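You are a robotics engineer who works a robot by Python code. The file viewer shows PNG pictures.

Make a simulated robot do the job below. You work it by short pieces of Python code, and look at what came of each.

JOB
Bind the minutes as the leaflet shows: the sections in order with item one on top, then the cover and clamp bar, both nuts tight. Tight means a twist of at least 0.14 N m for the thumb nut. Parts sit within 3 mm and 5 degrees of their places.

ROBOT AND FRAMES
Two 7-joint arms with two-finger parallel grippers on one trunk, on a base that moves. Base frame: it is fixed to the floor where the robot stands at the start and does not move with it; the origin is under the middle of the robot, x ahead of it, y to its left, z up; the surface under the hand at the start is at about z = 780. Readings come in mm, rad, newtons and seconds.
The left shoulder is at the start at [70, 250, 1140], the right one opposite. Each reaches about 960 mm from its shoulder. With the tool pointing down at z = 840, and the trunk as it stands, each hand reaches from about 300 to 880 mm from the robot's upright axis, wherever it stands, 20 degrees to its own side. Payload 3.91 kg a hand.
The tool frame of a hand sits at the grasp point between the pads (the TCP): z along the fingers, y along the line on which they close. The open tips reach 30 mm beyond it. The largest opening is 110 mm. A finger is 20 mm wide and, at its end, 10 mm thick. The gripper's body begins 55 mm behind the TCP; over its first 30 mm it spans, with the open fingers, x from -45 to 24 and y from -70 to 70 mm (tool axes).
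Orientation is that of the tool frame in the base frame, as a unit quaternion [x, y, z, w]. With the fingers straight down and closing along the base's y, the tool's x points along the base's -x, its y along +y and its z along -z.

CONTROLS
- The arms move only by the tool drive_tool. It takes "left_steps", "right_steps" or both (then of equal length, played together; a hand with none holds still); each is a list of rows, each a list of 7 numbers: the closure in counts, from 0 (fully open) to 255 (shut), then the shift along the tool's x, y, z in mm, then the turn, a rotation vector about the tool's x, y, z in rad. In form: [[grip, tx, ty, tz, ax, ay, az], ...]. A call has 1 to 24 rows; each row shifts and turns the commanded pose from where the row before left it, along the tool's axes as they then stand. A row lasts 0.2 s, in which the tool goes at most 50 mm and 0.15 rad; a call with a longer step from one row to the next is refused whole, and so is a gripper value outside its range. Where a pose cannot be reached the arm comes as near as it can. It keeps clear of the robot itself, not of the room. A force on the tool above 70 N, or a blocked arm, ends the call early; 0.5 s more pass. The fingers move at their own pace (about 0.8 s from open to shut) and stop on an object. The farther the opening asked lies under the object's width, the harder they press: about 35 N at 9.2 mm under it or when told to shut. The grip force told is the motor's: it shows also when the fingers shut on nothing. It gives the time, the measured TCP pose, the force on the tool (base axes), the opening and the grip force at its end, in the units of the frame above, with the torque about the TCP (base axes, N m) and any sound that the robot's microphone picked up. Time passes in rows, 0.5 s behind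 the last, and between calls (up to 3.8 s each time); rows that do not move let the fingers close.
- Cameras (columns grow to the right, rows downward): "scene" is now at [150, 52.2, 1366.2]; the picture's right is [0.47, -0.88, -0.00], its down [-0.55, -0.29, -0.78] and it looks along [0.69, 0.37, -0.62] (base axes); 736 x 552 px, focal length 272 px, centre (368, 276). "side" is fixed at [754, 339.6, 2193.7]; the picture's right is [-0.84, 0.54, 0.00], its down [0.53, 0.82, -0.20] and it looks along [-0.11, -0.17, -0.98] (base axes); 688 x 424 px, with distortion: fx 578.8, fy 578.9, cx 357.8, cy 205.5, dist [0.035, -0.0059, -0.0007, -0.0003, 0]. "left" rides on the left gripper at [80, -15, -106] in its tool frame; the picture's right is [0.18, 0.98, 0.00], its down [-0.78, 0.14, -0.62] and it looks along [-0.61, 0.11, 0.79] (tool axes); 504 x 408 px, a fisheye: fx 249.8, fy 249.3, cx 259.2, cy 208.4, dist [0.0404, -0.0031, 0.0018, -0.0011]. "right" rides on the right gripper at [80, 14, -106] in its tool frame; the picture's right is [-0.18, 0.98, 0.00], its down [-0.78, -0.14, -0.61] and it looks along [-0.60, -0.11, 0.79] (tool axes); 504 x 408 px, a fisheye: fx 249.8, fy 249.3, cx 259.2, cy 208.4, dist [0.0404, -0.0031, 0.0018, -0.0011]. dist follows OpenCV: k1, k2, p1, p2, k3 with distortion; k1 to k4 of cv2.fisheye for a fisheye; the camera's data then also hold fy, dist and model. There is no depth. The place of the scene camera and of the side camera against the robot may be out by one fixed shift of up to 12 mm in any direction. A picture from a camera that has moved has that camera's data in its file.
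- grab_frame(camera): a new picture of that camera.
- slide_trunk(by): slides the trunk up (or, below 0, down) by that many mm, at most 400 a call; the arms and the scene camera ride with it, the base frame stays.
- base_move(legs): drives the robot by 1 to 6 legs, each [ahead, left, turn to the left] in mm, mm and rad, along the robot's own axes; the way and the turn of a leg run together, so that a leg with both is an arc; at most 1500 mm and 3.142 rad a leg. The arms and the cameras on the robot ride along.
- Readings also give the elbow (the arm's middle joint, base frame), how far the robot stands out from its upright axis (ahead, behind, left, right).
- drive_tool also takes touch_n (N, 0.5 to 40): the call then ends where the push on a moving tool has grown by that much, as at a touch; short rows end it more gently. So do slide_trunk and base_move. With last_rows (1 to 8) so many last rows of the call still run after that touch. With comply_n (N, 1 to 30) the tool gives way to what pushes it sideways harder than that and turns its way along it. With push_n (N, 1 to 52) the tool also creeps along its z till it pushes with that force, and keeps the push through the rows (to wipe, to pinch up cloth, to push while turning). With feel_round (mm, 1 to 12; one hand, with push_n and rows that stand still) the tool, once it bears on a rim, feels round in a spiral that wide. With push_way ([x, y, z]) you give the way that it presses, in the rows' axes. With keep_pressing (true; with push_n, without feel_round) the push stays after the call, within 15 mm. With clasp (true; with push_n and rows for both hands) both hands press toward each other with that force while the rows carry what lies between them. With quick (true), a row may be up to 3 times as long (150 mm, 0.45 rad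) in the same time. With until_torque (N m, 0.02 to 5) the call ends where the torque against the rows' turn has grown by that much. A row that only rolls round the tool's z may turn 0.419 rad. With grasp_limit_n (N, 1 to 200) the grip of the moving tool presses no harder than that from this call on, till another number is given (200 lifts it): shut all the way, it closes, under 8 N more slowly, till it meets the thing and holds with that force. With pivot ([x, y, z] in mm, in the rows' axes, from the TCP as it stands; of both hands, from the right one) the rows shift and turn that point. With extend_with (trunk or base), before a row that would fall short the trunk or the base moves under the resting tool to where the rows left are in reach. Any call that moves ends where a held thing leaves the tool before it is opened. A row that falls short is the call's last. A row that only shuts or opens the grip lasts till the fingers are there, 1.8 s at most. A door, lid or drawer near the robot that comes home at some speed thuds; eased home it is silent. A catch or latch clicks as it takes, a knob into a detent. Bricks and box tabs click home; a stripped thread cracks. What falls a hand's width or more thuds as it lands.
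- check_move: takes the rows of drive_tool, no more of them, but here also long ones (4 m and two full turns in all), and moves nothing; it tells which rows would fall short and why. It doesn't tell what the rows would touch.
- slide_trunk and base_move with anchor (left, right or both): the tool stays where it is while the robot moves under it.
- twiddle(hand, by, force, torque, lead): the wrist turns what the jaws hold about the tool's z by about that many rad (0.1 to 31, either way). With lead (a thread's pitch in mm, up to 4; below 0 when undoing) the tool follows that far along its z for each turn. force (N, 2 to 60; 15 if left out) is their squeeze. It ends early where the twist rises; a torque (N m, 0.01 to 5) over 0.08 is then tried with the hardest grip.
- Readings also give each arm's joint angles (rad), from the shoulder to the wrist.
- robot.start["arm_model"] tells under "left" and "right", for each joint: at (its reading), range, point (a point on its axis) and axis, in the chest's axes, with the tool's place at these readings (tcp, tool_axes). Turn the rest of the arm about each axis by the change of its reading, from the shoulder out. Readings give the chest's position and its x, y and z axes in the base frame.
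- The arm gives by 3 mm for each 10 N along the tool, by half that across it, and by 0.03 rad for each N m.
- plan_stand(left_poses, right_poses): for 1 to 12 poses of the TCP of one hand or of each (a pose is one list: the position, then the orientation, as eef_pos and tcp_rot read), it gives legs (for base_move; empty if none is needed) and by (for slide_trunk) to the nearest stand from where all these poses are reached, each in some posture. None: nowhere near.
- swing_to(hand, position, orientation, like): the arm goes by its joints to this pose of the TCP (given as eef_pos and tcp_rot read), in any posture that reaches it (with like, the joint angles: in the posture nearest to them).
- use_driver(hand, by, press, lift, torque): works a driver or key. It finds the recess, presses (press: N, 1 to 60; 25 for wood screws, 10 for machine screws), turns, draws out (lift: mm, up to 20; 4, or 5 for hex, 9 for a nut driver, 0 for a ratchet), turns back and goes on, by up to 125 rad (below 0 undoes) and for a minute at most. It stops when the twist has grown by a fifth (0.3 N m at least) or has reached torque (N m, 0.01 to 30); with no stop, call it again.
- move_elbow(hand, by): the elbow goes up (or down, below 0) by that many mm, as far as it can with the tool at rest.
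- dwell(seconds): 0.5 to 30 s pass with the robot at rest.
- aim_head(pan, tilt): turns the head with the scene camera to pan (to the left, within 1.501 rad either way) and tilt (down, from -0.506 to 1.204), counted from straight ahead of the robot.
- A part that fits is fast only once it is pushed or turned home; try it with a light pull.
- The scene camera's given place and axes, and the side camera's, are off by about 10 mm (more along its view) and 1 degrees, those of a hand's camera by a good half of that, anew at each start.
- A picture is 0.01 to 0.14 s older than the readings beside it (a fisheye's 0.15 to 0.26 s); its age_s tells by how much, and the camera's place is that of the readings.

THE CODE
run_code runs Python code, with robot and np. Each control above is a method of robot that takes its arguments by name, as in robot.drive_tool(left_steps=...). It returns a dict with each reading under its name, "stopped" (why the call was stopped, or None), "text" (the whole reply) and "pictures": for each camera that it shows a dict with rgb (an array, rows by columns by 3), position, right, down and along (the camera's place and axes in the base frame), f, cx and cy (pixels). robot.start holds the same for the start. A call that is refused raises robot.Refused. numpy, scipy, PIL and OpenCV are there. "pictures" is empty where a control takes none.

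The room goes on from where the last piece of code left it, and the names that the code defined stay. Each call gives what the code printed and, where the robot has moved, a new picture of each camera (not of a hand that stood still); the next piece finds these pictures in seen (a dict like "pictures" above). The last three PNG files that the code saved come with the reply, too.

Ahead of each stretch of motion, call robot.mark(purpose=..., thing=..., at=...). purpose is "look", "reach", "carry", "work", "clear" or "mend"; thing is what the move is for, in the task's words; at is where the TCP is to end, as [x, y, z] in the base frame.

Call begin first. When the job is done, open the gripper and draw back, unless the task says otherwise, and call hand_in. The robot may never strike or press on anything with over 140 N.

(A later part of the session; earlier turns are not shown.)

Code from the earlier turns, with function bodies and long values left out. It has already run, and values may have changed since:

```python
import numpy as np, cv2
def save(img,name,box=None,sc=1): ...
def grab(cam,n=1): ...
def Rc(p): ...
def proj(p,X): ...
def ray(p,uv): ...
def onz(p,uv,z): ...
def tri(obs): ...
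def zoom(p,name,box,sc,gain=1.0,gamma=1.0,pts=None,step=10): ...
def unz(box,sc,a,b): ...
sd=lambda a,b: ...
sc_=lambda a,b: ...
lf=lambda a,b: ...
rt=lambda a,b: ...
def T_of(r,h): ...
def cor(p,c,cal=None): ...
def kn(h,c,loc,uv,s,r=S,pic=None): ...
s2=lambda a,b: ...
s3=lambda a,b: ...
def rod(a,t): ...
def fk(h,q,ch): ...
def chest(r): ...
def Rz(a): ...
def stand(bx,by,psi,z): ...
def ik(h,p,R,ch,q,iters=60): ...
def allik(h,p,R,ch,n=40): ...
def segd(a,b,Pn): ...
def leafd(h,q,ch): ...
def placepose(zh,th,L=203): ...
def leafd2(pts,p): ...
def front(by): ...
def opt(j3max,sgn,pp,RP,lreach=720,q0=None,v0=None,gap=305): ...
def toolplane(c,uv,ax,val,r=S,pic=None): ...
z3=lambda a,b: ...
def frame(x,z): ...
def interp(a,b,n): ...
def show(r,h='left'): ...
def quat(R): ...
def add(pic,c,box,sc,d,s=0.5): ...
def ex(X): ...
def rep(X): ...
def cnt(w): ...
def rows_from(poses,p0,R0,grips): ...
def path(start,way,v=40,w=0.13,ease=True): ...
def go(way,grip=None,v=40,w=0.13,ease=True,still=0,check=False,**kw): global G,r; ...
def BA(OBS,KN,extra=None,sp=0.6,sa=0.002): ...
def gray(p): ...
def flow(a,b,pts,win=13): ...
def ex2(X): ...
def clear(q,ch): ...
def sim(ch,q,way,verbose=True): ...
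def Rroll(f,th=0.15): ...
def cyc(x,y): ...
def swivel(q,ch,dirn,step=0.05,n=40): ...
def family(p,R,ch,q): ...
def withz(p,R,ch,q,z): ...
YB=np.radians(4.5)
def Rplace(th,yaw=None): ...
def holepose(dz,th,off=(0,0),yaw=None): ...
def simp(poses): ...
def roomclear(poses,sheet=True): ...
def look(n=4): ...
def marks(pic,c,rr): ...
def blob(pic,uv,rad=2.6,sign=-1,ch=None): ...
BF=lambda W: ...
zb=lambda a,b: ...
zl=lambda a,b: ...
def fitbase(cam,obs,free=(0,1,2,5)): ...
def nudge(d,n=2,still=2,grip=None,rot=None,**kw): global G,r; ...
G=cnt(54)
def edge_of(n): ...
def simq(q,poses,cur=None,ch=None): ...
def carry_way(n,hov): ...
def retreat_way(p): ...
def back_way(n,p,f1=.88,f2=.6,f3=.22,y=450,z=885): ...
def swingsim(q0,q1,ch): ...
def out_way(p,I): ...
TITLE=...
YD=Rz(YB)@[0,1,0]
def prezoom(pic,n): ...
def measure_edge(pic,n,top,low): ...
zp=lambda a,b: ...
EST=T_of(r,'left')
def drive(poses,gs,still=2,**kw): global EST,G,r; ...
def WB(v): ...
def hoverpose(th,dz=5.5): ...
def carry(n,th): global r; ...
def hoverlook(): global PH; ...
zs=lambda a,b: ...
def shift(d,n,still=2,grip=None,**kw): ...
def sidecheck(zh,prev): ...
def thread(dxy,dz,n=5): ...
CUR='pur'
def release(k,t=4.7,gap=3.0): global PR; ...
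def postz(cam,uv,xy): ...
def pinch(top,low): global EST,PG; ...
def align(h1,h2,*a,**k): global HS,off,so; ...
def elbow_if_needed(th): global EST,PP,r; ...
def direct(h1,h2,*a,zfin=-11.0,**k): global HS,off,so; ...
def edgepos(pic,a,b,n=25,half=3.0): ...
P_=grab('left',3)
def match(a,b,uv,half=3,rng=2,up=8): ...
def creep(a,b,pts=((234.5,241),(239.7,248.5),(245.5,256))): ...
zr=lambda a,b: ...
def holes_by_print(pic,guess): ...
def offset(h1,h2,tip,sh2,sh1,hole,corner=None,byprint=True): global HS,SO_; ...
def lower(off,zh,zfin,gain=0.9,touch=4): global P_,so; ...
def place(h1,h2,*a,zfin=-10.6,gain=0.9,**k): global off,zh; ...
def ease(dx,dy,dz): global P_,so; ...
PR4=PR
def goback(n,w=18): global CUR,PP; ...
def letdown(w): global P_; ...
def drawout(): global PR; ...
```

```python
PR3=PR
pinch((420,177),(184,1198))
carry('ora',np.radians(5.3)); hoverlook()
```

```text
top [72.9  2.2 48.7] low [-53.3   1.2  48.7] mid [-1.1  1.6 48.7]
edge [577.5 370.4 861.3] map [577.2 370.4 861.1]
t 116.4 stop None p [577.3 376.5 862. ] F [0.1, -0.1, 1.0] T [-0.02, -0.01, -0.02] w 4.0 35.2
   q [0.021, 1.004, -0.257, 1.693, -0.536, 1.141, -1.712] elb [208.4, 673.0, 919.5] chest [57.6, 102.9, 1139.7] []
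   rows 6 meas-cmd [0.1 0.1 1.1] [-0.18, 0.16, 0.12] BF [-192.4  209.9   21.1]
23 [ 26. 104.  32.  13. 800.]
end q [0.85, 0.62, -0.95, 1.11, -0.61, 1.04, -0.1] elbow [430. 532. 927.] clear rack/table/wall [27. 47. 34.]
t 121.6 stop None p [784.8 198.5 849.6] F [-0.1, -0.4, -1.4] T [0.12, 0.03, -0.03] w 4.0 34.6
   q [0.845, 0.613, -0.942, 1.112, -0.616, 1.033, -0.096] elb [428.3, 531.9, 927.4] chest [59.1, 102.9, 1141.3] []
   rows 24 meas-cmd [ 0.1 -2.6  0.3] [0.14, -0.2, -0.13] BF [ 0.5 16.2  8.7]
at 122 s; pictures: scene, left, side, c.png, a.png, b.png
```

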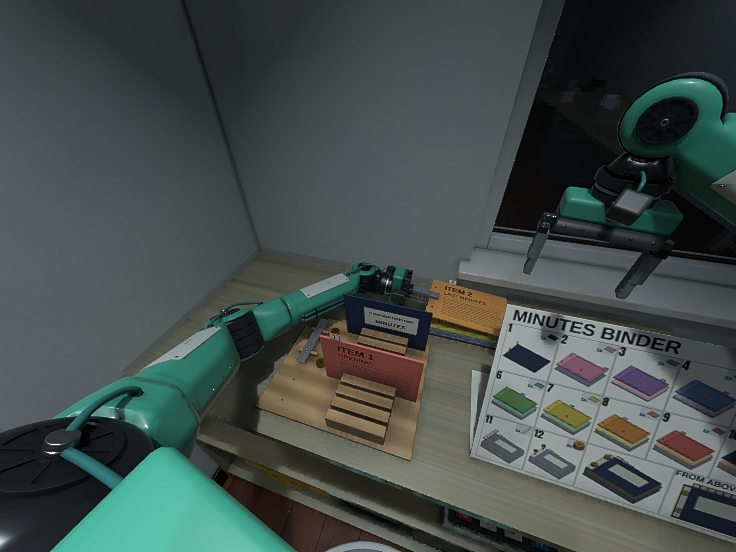

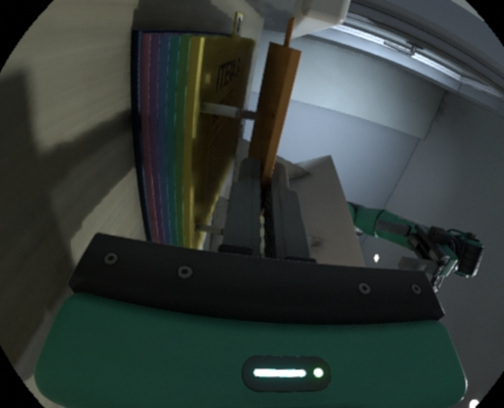

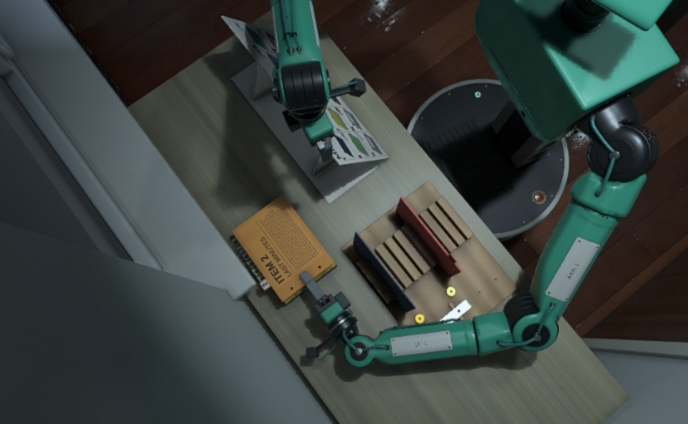

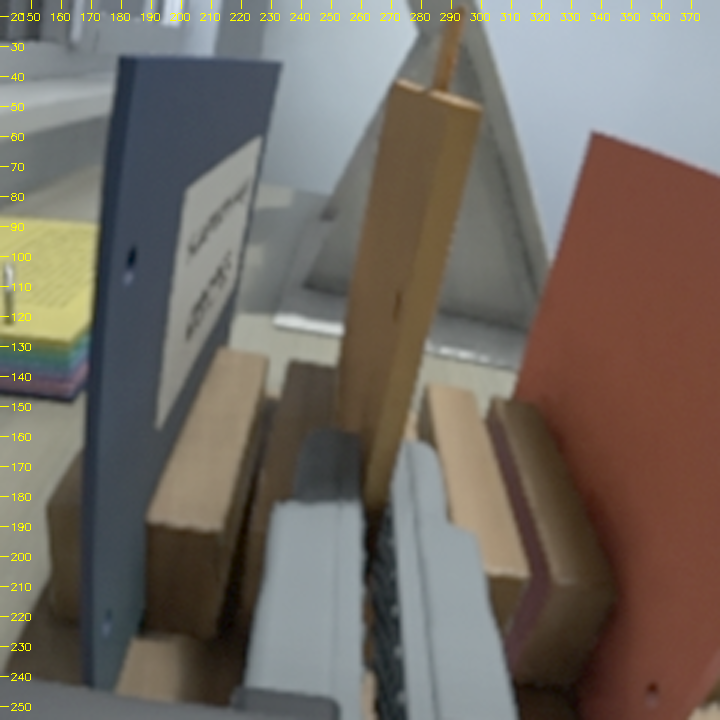

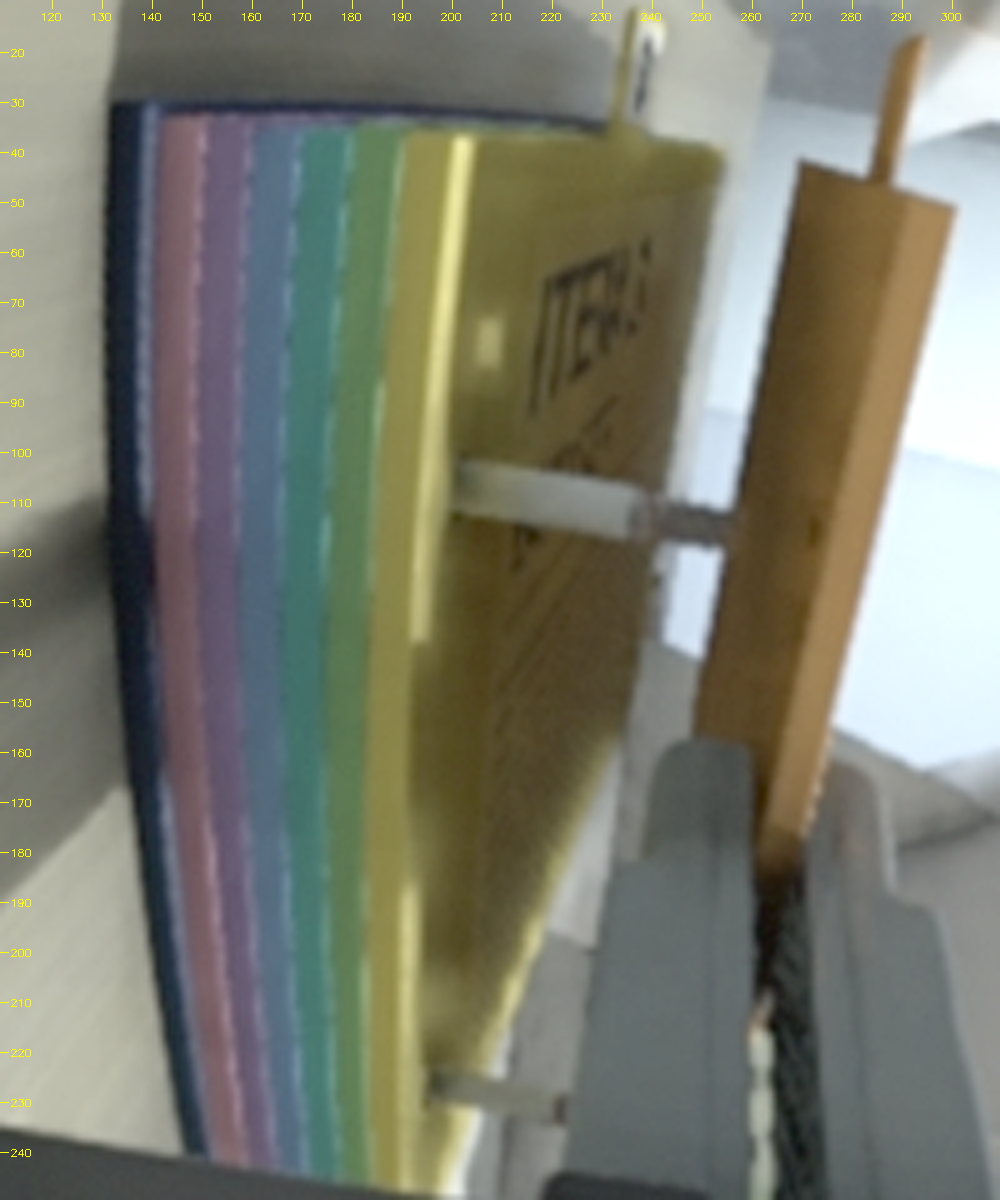

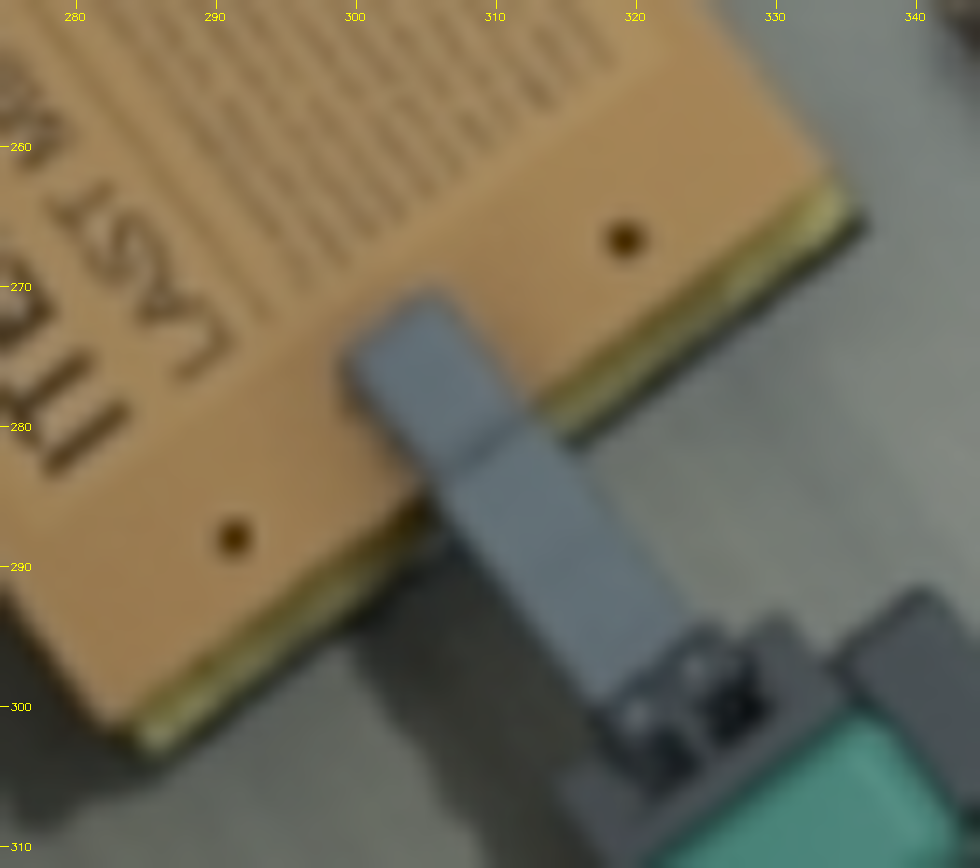

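```python
place((625,240),(234,538),(740,530),(634,515),(553,1107),(816,530),(148,103),zfin=-7.4)
```

```text
print match 0.99
base by left [-0.3  0.9  0.6] hole mid height 7.5 | side [ 0.7 -3.3] blobs [ 0.9 -2.6] yaw -0.19 | perp left 1.82 side 1.6
offset [ 0.8 -3.3]
t 122.7 stop None p [784.7 203.  847.5] F [-0.5, 0.0, -1.3] T [0.08, 0.0, 0.0] w 4.0 35.3
   q [0.84, 0.616, -0.939, 1.11, -0.614, 1.04, -0.103] elb [428.8, 533.1, 925.4] chest [59.2, 102.9, 1141.3] []
   rows 3 meas-cmd [0.9 0.  0.8] [0.09, -0.12, -0.08] BF [ 0.7 20.7  6.6]
   flow [[1.27, 1.35], [1.39, 1.27], [1.31, 1.35], [1.26, 1.24]] side offset [0.2 0.6]
   left over [0.3 0.6]
t 124.3 stop None p [783.5 202.5 835.3] F [1.2, 1.1, -0.8] T [0.07, 0.0, 0.03] w 4.0 34.9
   q [0.826, 0.604, -0.937, 1.087, -0.613, 1.049, -0.127] elb [427.2, 529.1, 920.7] chest [59.3, 102.9, 1141.3] []
   rows 7 meas-cmd [-0.5  0.4  0.5] [0.05, -0.07, -0.05] BF [-0.5 20.3 -5.6]
   flow [[2.17, 1.41], [2.35, 1.31], [2.16, 1.47], [2.05, 1.44]] side offset [-1.1  0.7]
at 124 s; pictures: scene, left, side, a.png
```

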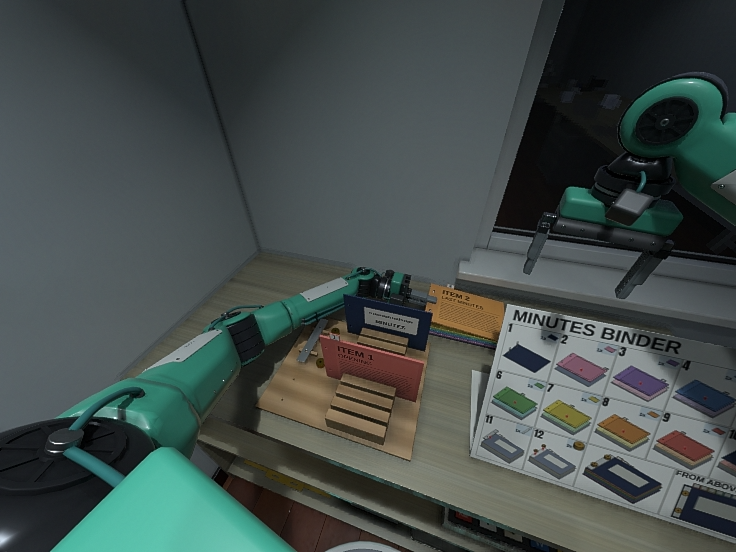

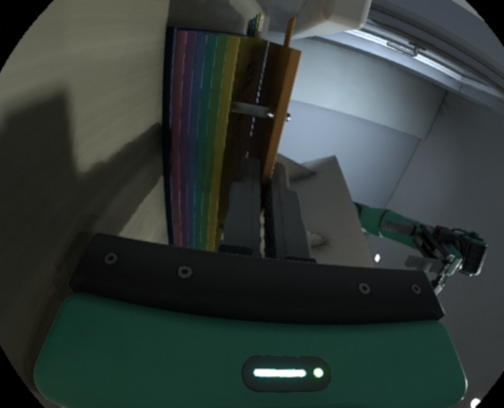

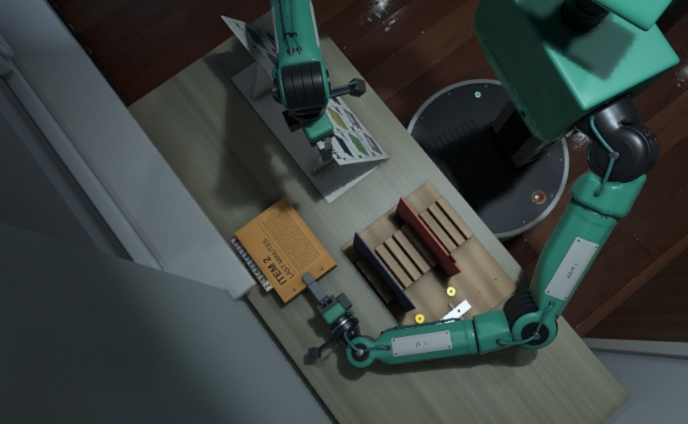

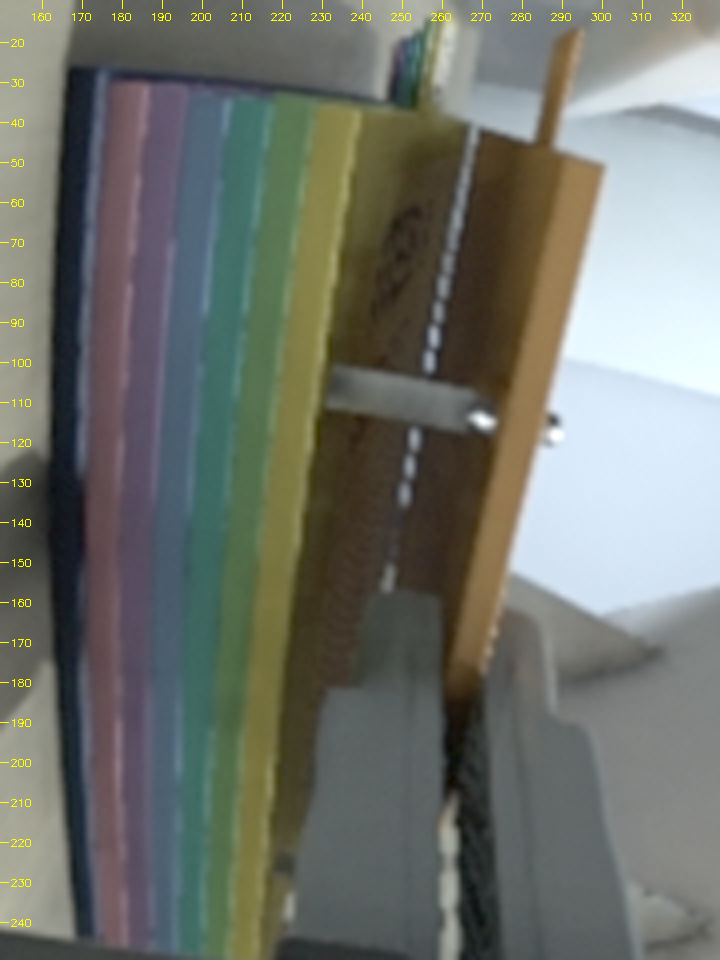

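```python
def centre_letdown(dx,dy,w):
    global P_
    p,R=EST; q=(p+Rz(YB)@[dx,dy,0],R)
    robot.mark(purpose='carry',thing=TITLE[CUR],at=q[0].tolist())
    drive([q,q,q],[G,G,cnt(w)],still=1)
    P_=grab('left',3); zoom(P_,'a.png',(150,10,330,270),4,gain=1.4,gamma=0.6)
centre_letdown(1.0,-0.5,16.5)
```

```text
t 125.4 stop None p [784.1 202.9 832.8] F [0.3, 0.0, -0.5] T [-0.04, 0.0, -0.01] w 16.2 0.3
   q [0.827, 0.602, -0.935, 1.08, -0.611, 1.052, -0.127] elb [427.8, 530.3, 921.5] chest [59.1, 102.9, 1141.3] []
   rows 4 meas-cmd [-0.7  1.  -2.2] [-0.22, 0.03, 0.05] BF [ 0.1 20.7 -8.1]
at 125 s; pictures: scene, left, side, a.png
```

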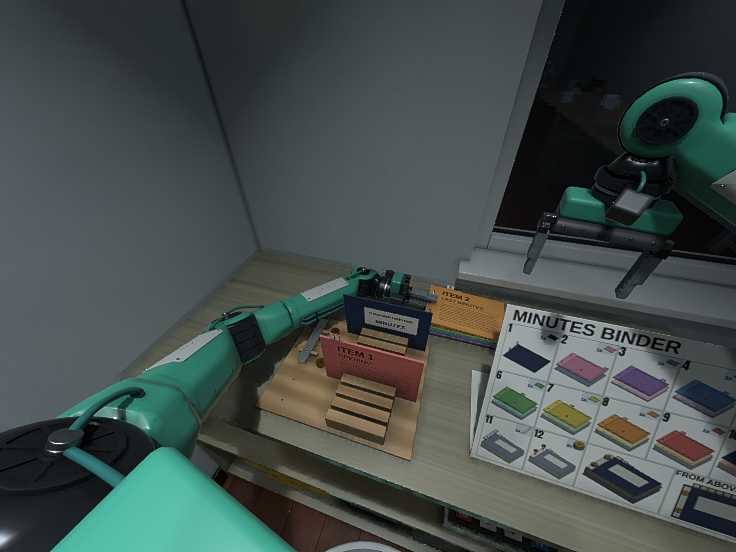

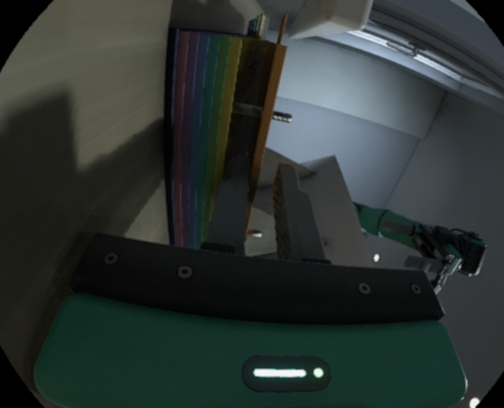

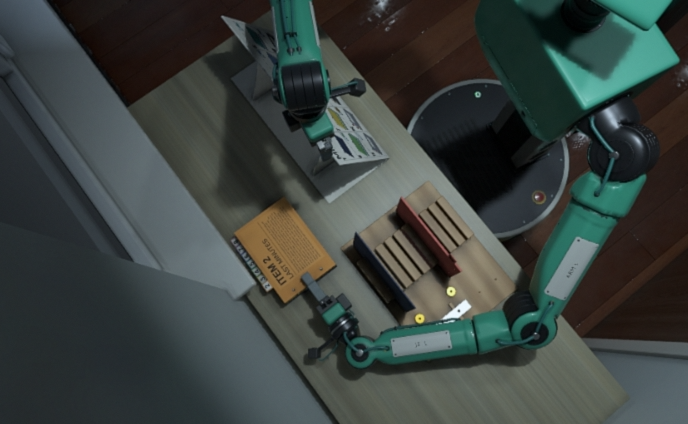

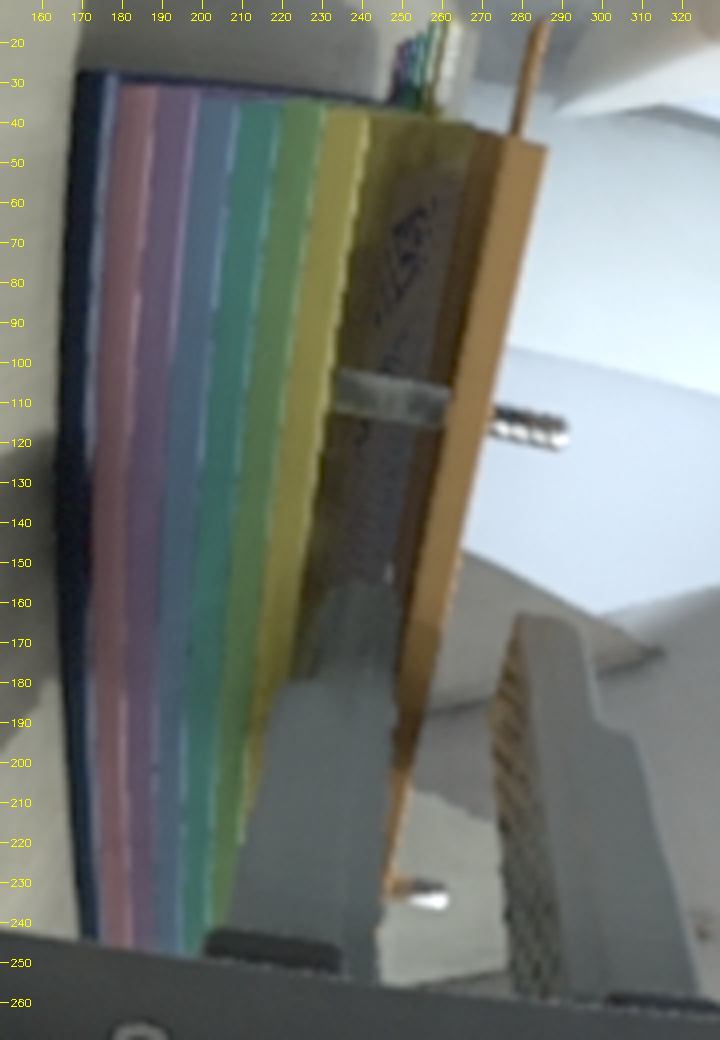

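```python
drawout(); print(creep(PR3['side'],PR['side'],((245.5,256),(251,263.5),(256.5,271))))
zoom(PR['left'],'c.png',(150,10,380,250),4,gain=1.3,gamma=0.6)
goback('red',17); elbow_if_needed(np.radians(4.3))
```

```text
t 126.7 stop None p [780.9 248.  836.9] F [-1.1, 0.1, 0.6] T [0.0, 0.01, 0.02] w 16.1 0.0
   q [0.813, 0.661, -0.911, 1.073, -0.588, 1.119, -0.141] elb [418.2, 548.7, 929.4] chest [59.0, 103.0, 1141.3] []
   rows 5 meas-cmd [-0.1  0.9  0.8] [-0.13, 0.02, 0.03] BF [ 0.5 65.9 -4. ]
[[0.0, 0.0, 0.98], [0.0, 0.0, 0.98], [-0.2, 0.2, 0.99]]
16 [ 20. 300.  28.  99. 790.] 35.0
end q [-0.4, 1.19, -0.06, 1.84, -0.32, 1.12, -1.95] elbow [149. 716. 996.] clear rack/table/wall [62. 37. 22.]
t 130.3 stop None p [492.6 411.5 859.9] F [-0.2, -0.5, 0.5] T [-0.01, 0.0, 0.0] w 16.1 0.1
   q [-0.393, 1.216, -0.094, 1.843, -0.288, 1.11, -1.988] elb [152.9, 717.9, 1003.8] chest [58.5, 103.4, 1141.0] []
   rows 18 meas-cmd [-0.7 -0.5 -1.2] [-0.23, 0.11, 0.06] BF [-274.1  251.5   19. ]
carry as is: ok False wall 4 max dq 0.36
t 131.4 stop None p [492.5 411.8 860. ] F [0.5, -0.3, -0.2] T [0.02, 0.03, 0.01] w 16.1 0.1
   q [-0.379, 0.918, 0.148, 1.845, -0.632, 1.255, -1.672] elb [113.7, 667.1, 908.3] chest [57.3, 104.0, 1138.9] []
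at 131 s; pictures: scene, left, side, b.png, c.png, a.png
```

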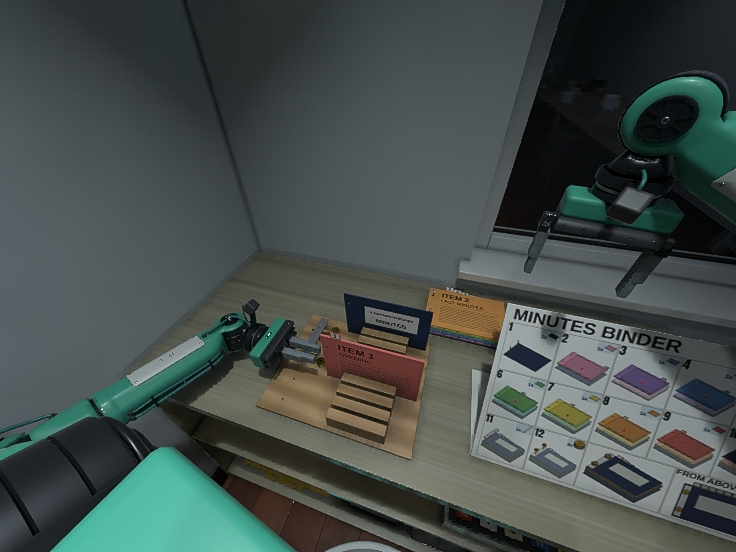

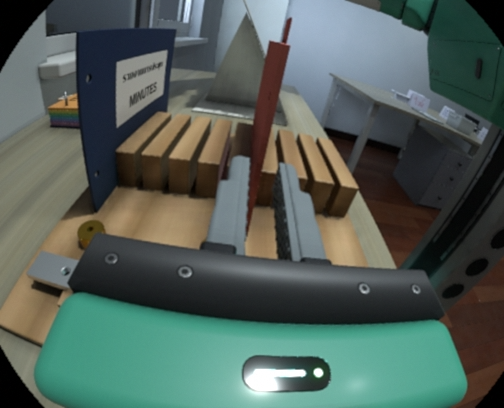

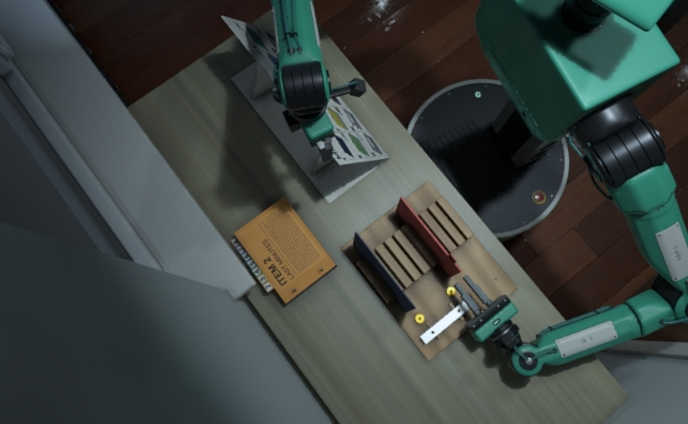

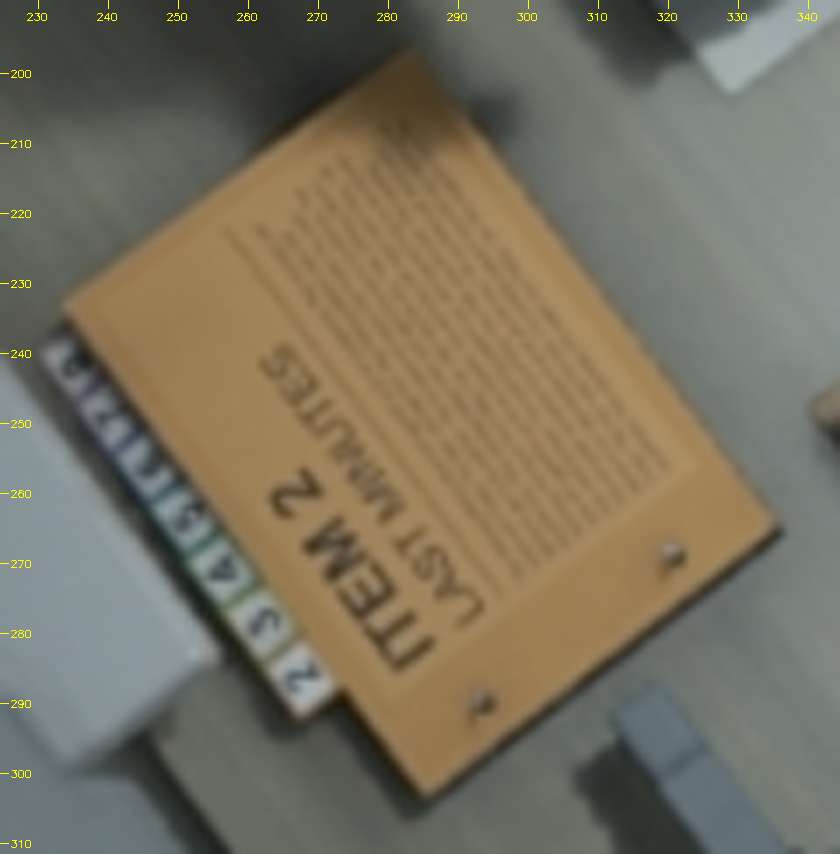

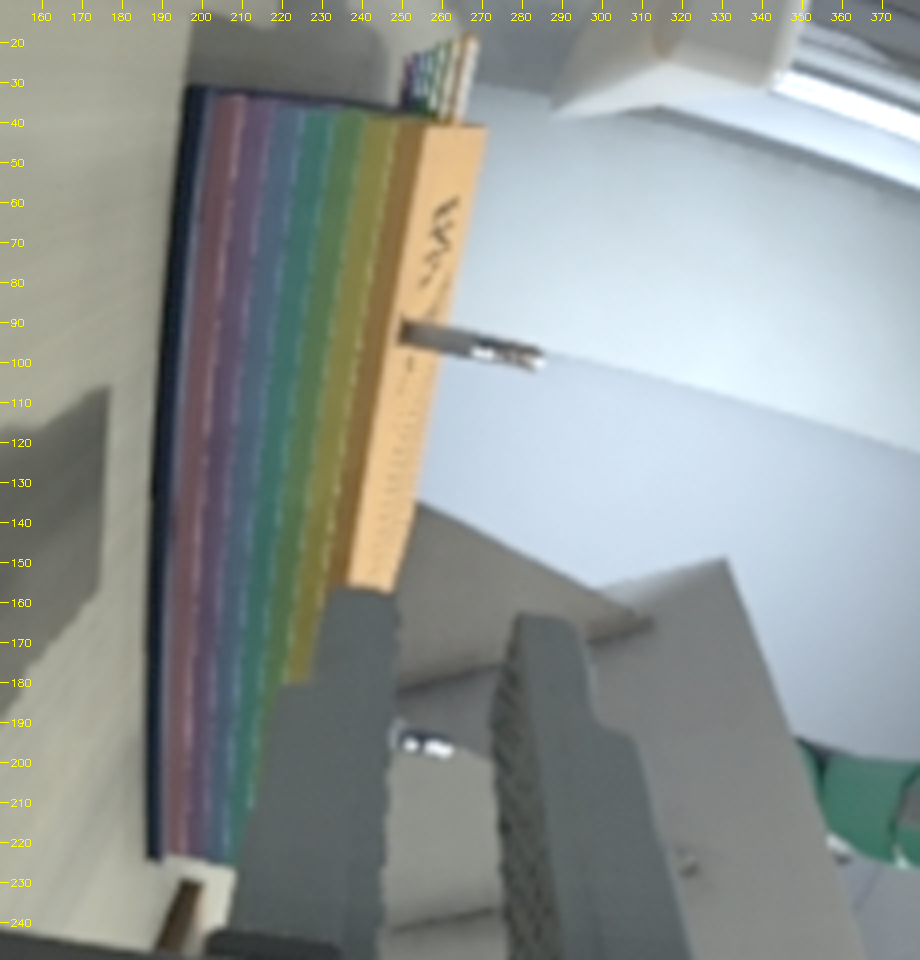

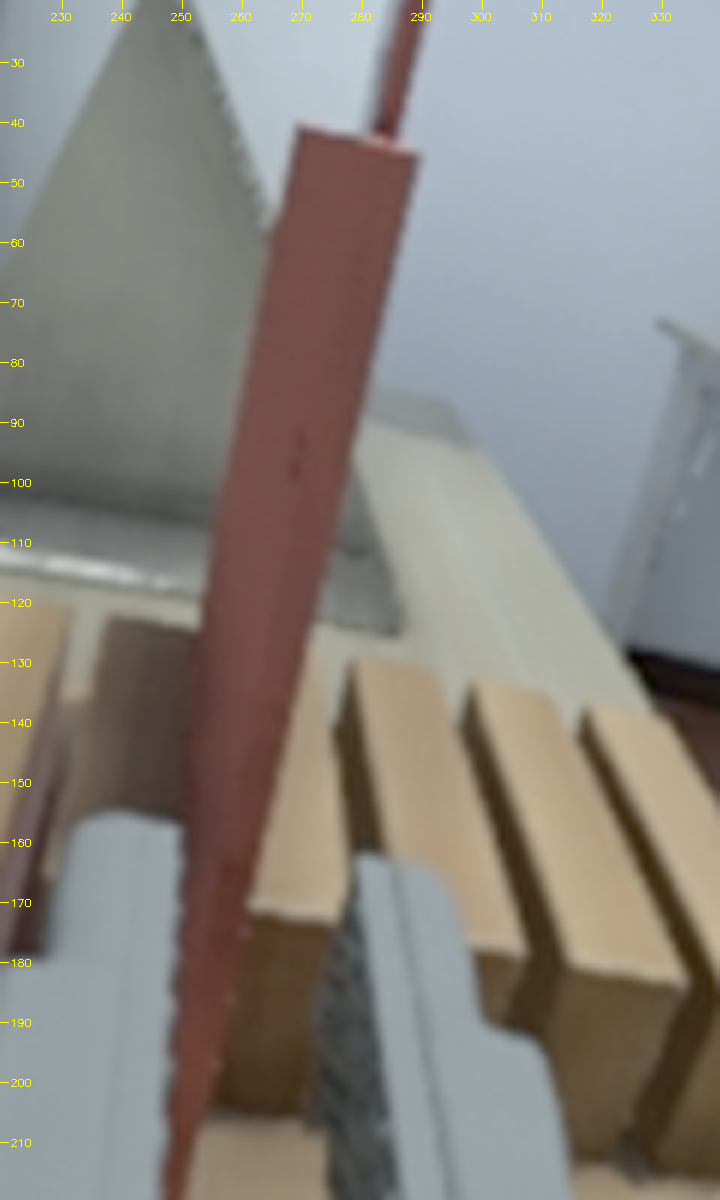

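```python
PR2=PR; AIM=np.array([0.6,1.8])
pinch((397,150),(172,1198))
carry('red',np.radians(4.4)); hoverlook()
```

```text
top [76.2  0.2 48.3] low [-51.2   0.1  48.3] mid [ 2.2  0.1 48.3]
edge [497.3 363.8 862.8] map [496.1 363.7 861.1]
t 133.0 stop None p [497.5 368.2 863.1] F [0.1, -0.5, 0.5] T [-0.02, 0.0, -0.06] w 4.4 35.5
   q [-0.314, 0.895, 0.063, 1.908, -0.681, 1.162, -1.627] elb [125.3, 663.3, 898.1] chest [57.4, 103.9, 1138.9] []
   rows 6 meas-cmd [ 0.5 -1.6 -0. ] [-0.24, 0.22, -0.05] BF [-272.6  207.9   22.2]
23 [ 22. 100.  32.  13. 798.]
end q [0.82, 0.6, -0.89, 1.1, -0.65, 1.06, -0.09] elbow [426. 528. 917.] clear rack/table/wall [26. 44. 30.]
t 138.2 stop None p [784.4 202.7 849.1] F [0.4, 0.1, -0.3] T [0.1, -0.01, 0.0] w 4.4 35.0
   q [0.808, 0.6, -0.866, 1.117, -0.668, 1.056, -0.073] elb [425.0, 530.8, 916.2] chest [58.8, 102.3, 1139.8] []
   rows 24 meas-cmd [-0.3  1.   0.1] [0.31, -0.24, -0.05] BF [ 0.4 20.4  8.2]
at 139 s; pictures: scene, left, side, c.png, a.png, b.png
```

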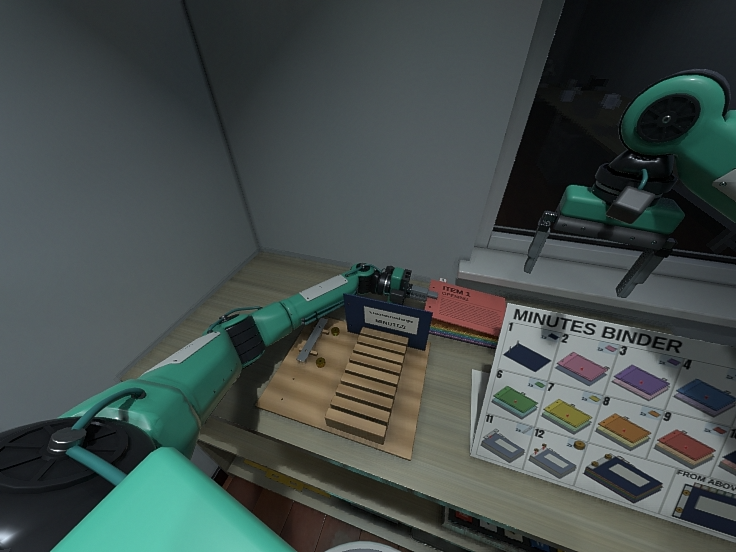

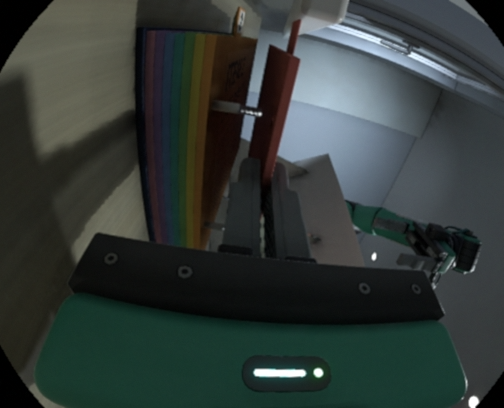

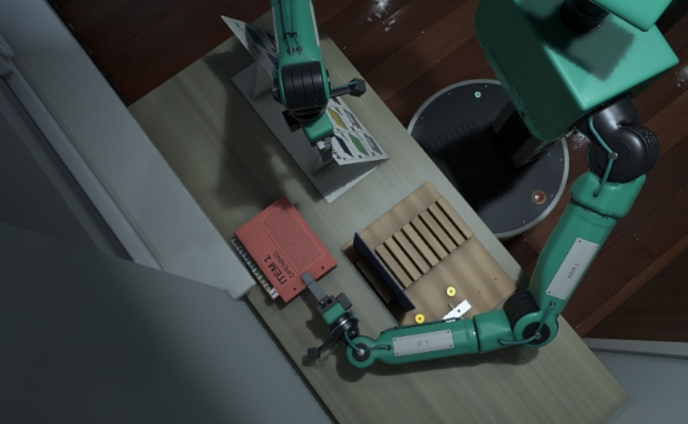

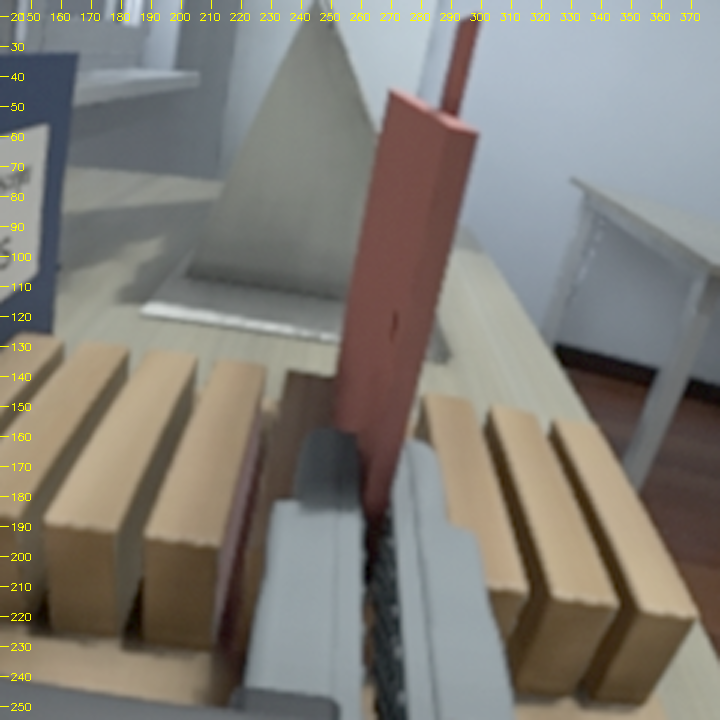

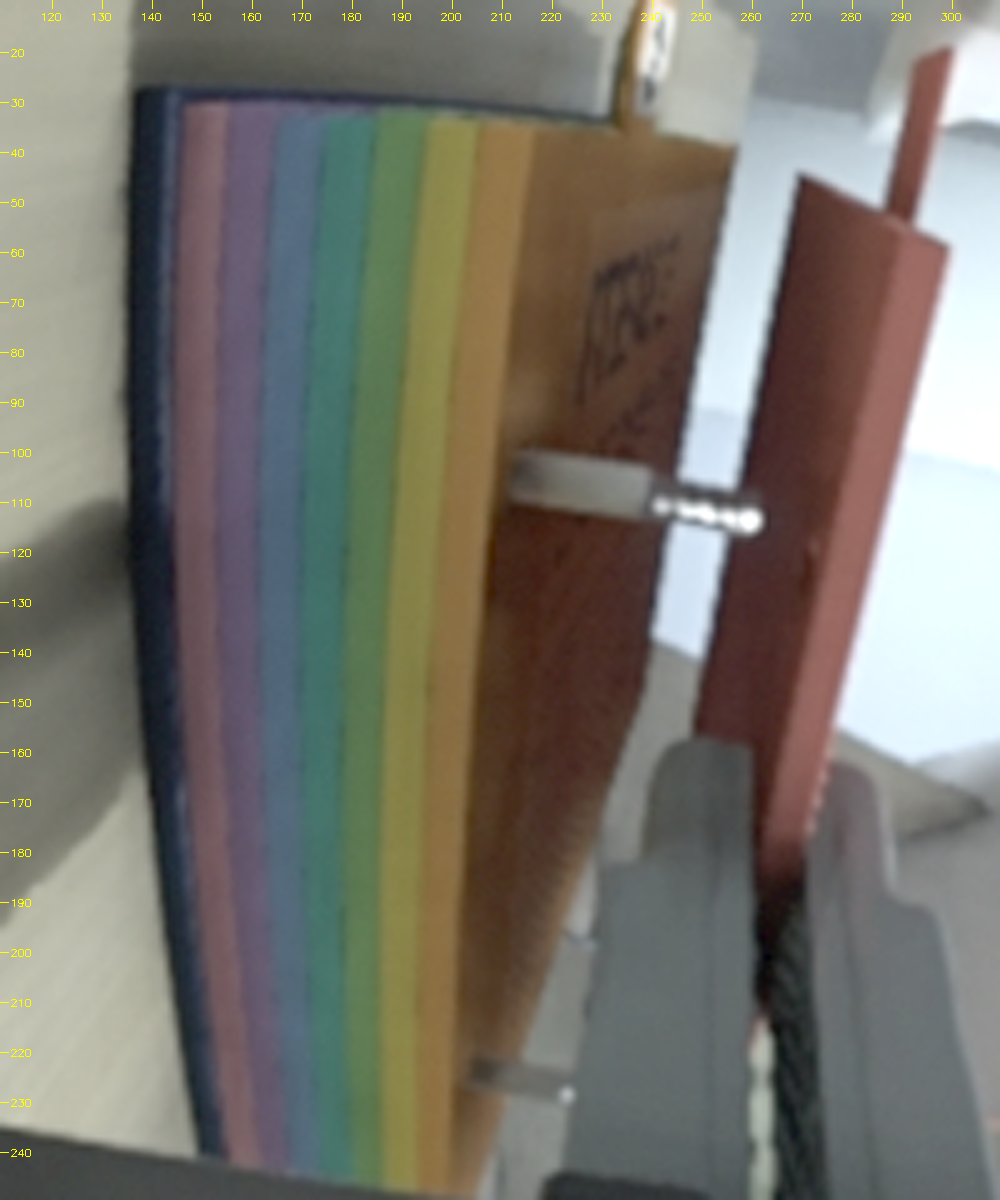

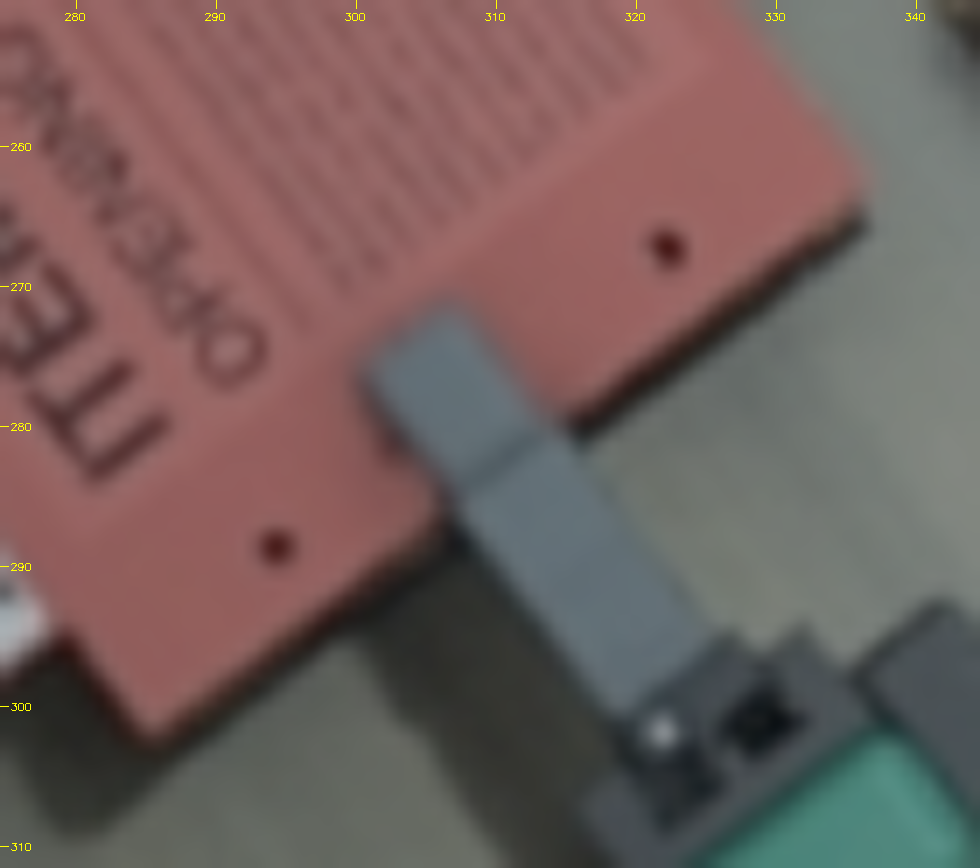

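```python
place((667,247),(276,547),(762,511),(652,495),(565,1088),(810,565),(174,90),zfin=-6.2)
```

```text
print match 0.98
base by left [-0.4  3.1  0.1] hole mid height 7.7 | side [-3.8  1.9] blobs [-3.8  2.8] yaw -0.12 | perp left -3.99 side -4.21
offset [-3.7  1.9]
t 139.4 stop None p [787.6 200.1 846.3] F [-0.1, 0.3, -1.6] T [0.09, -0.01, -0.02] w 4.4 34.5
   q [0.815, 0.586, -0.867, 1.093, -0.67, 1.065, -0.08] elb [427.2, 520.7, 913.6] chest [58.9, 102.1, 1139.8] []
   rows 3 meas-cmd [-0.4 -0.6  0.2] [0.03, -0.23, 0.05] BF [ 3.4 17.6  5.4]
   flow [[-2.0, 0.2], [-1.97, 0.16], [-1.9, 0.07], [-1.98, 0.08]] side offset [-0. -1.]
   left over [ 0.1 -1. ]
t 141.2 stop None p [789.  200.1 835.8] F [0.1, 0.1, -1.8] T [0.01, 0.05, 0.0] w 4.4 34.8
   q [0.806, 0.572, -0.866, 1.065, -0.667, 1.079, -0.105] elb [426.0, 519.3, 909.2] chest [58.8, 102.1, 1139.8] []
   rows 7 meas-cmd [ 1.3 -1.   0.6] [-0.15, 0.1, -0.04] BF [ 4.8 17.5 -5.1]
   flow [[-1.15, 1.08], [-1.12, 0.99], [-1.27, 0.91], [-1.21, 1.15]] side offset [-0.1  0.6]
at 141 s; pictures: scene, left, side, a.png
```

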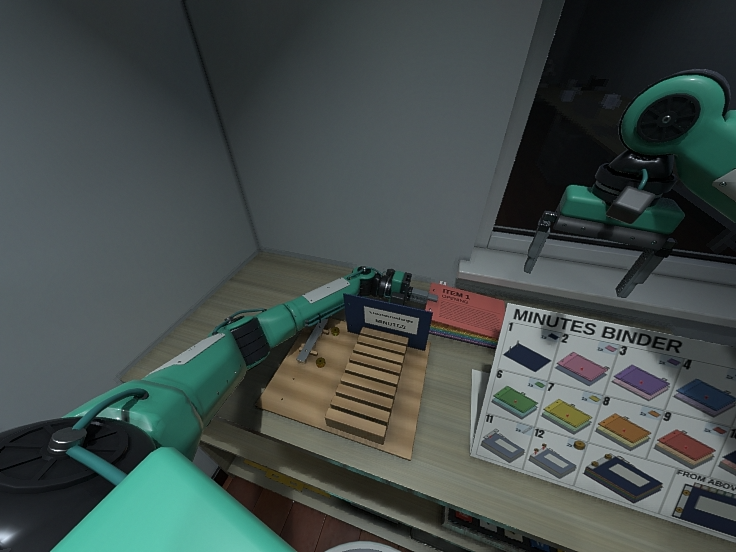

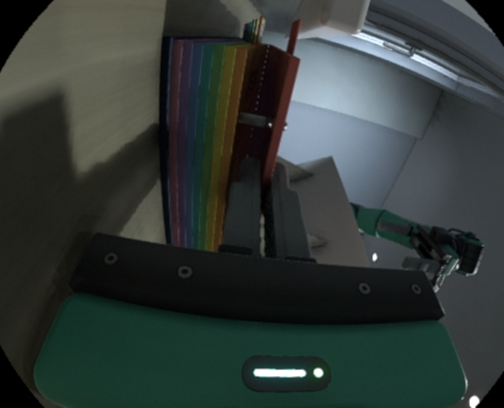

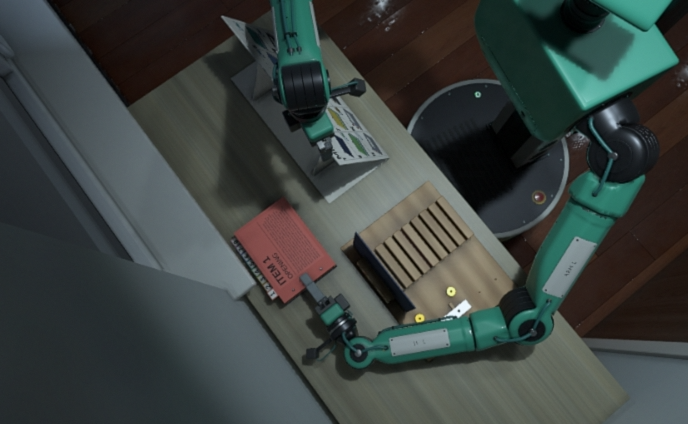

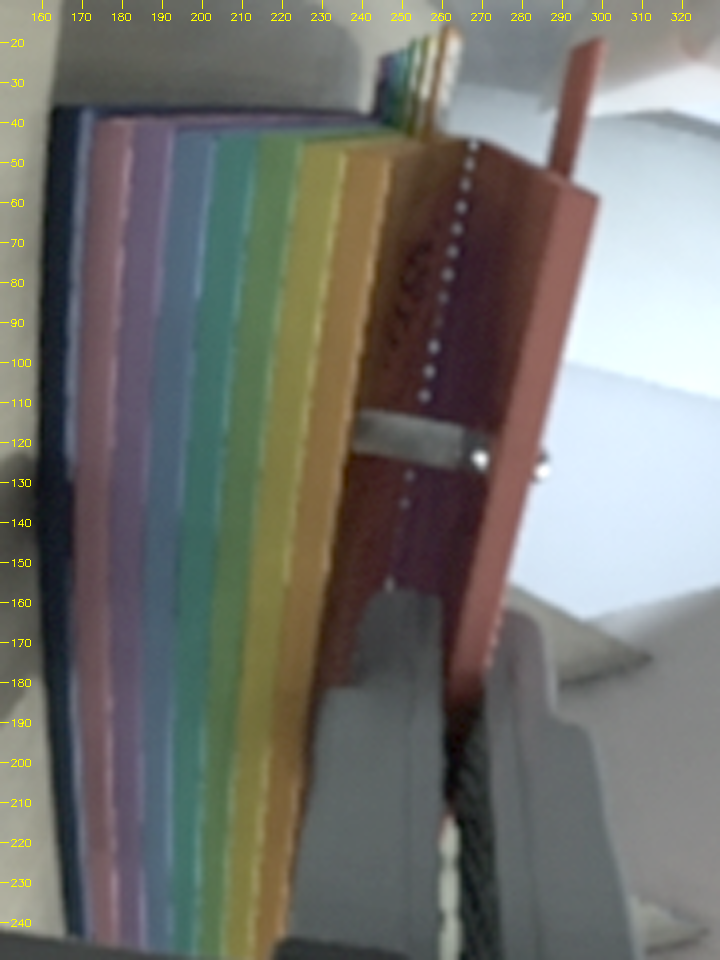

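```python
centre_letdown(0.0,-0.6,13.8)
```

```text
t 142.3 stop None p [788.9 200.3 836.3] F [-0.8, -0.2, 2.5] T [-0.1, 0.01, -0.01] w 14.1 0.0
   q [0.806, 0.571, -0.864, 1.059, -0.665, 1.084, -0.106] elb [429.7, 517.6, 910.8] chest [58.3, 102.1, 1139.8] []
   rows 4 meas-cmd [0.6 0.2 0.9] [-0.41, -0.03, -0.11] BF [ 4.7 17.7 -4.6]
at 142 s; pictures: scene, left, side, a.png
```

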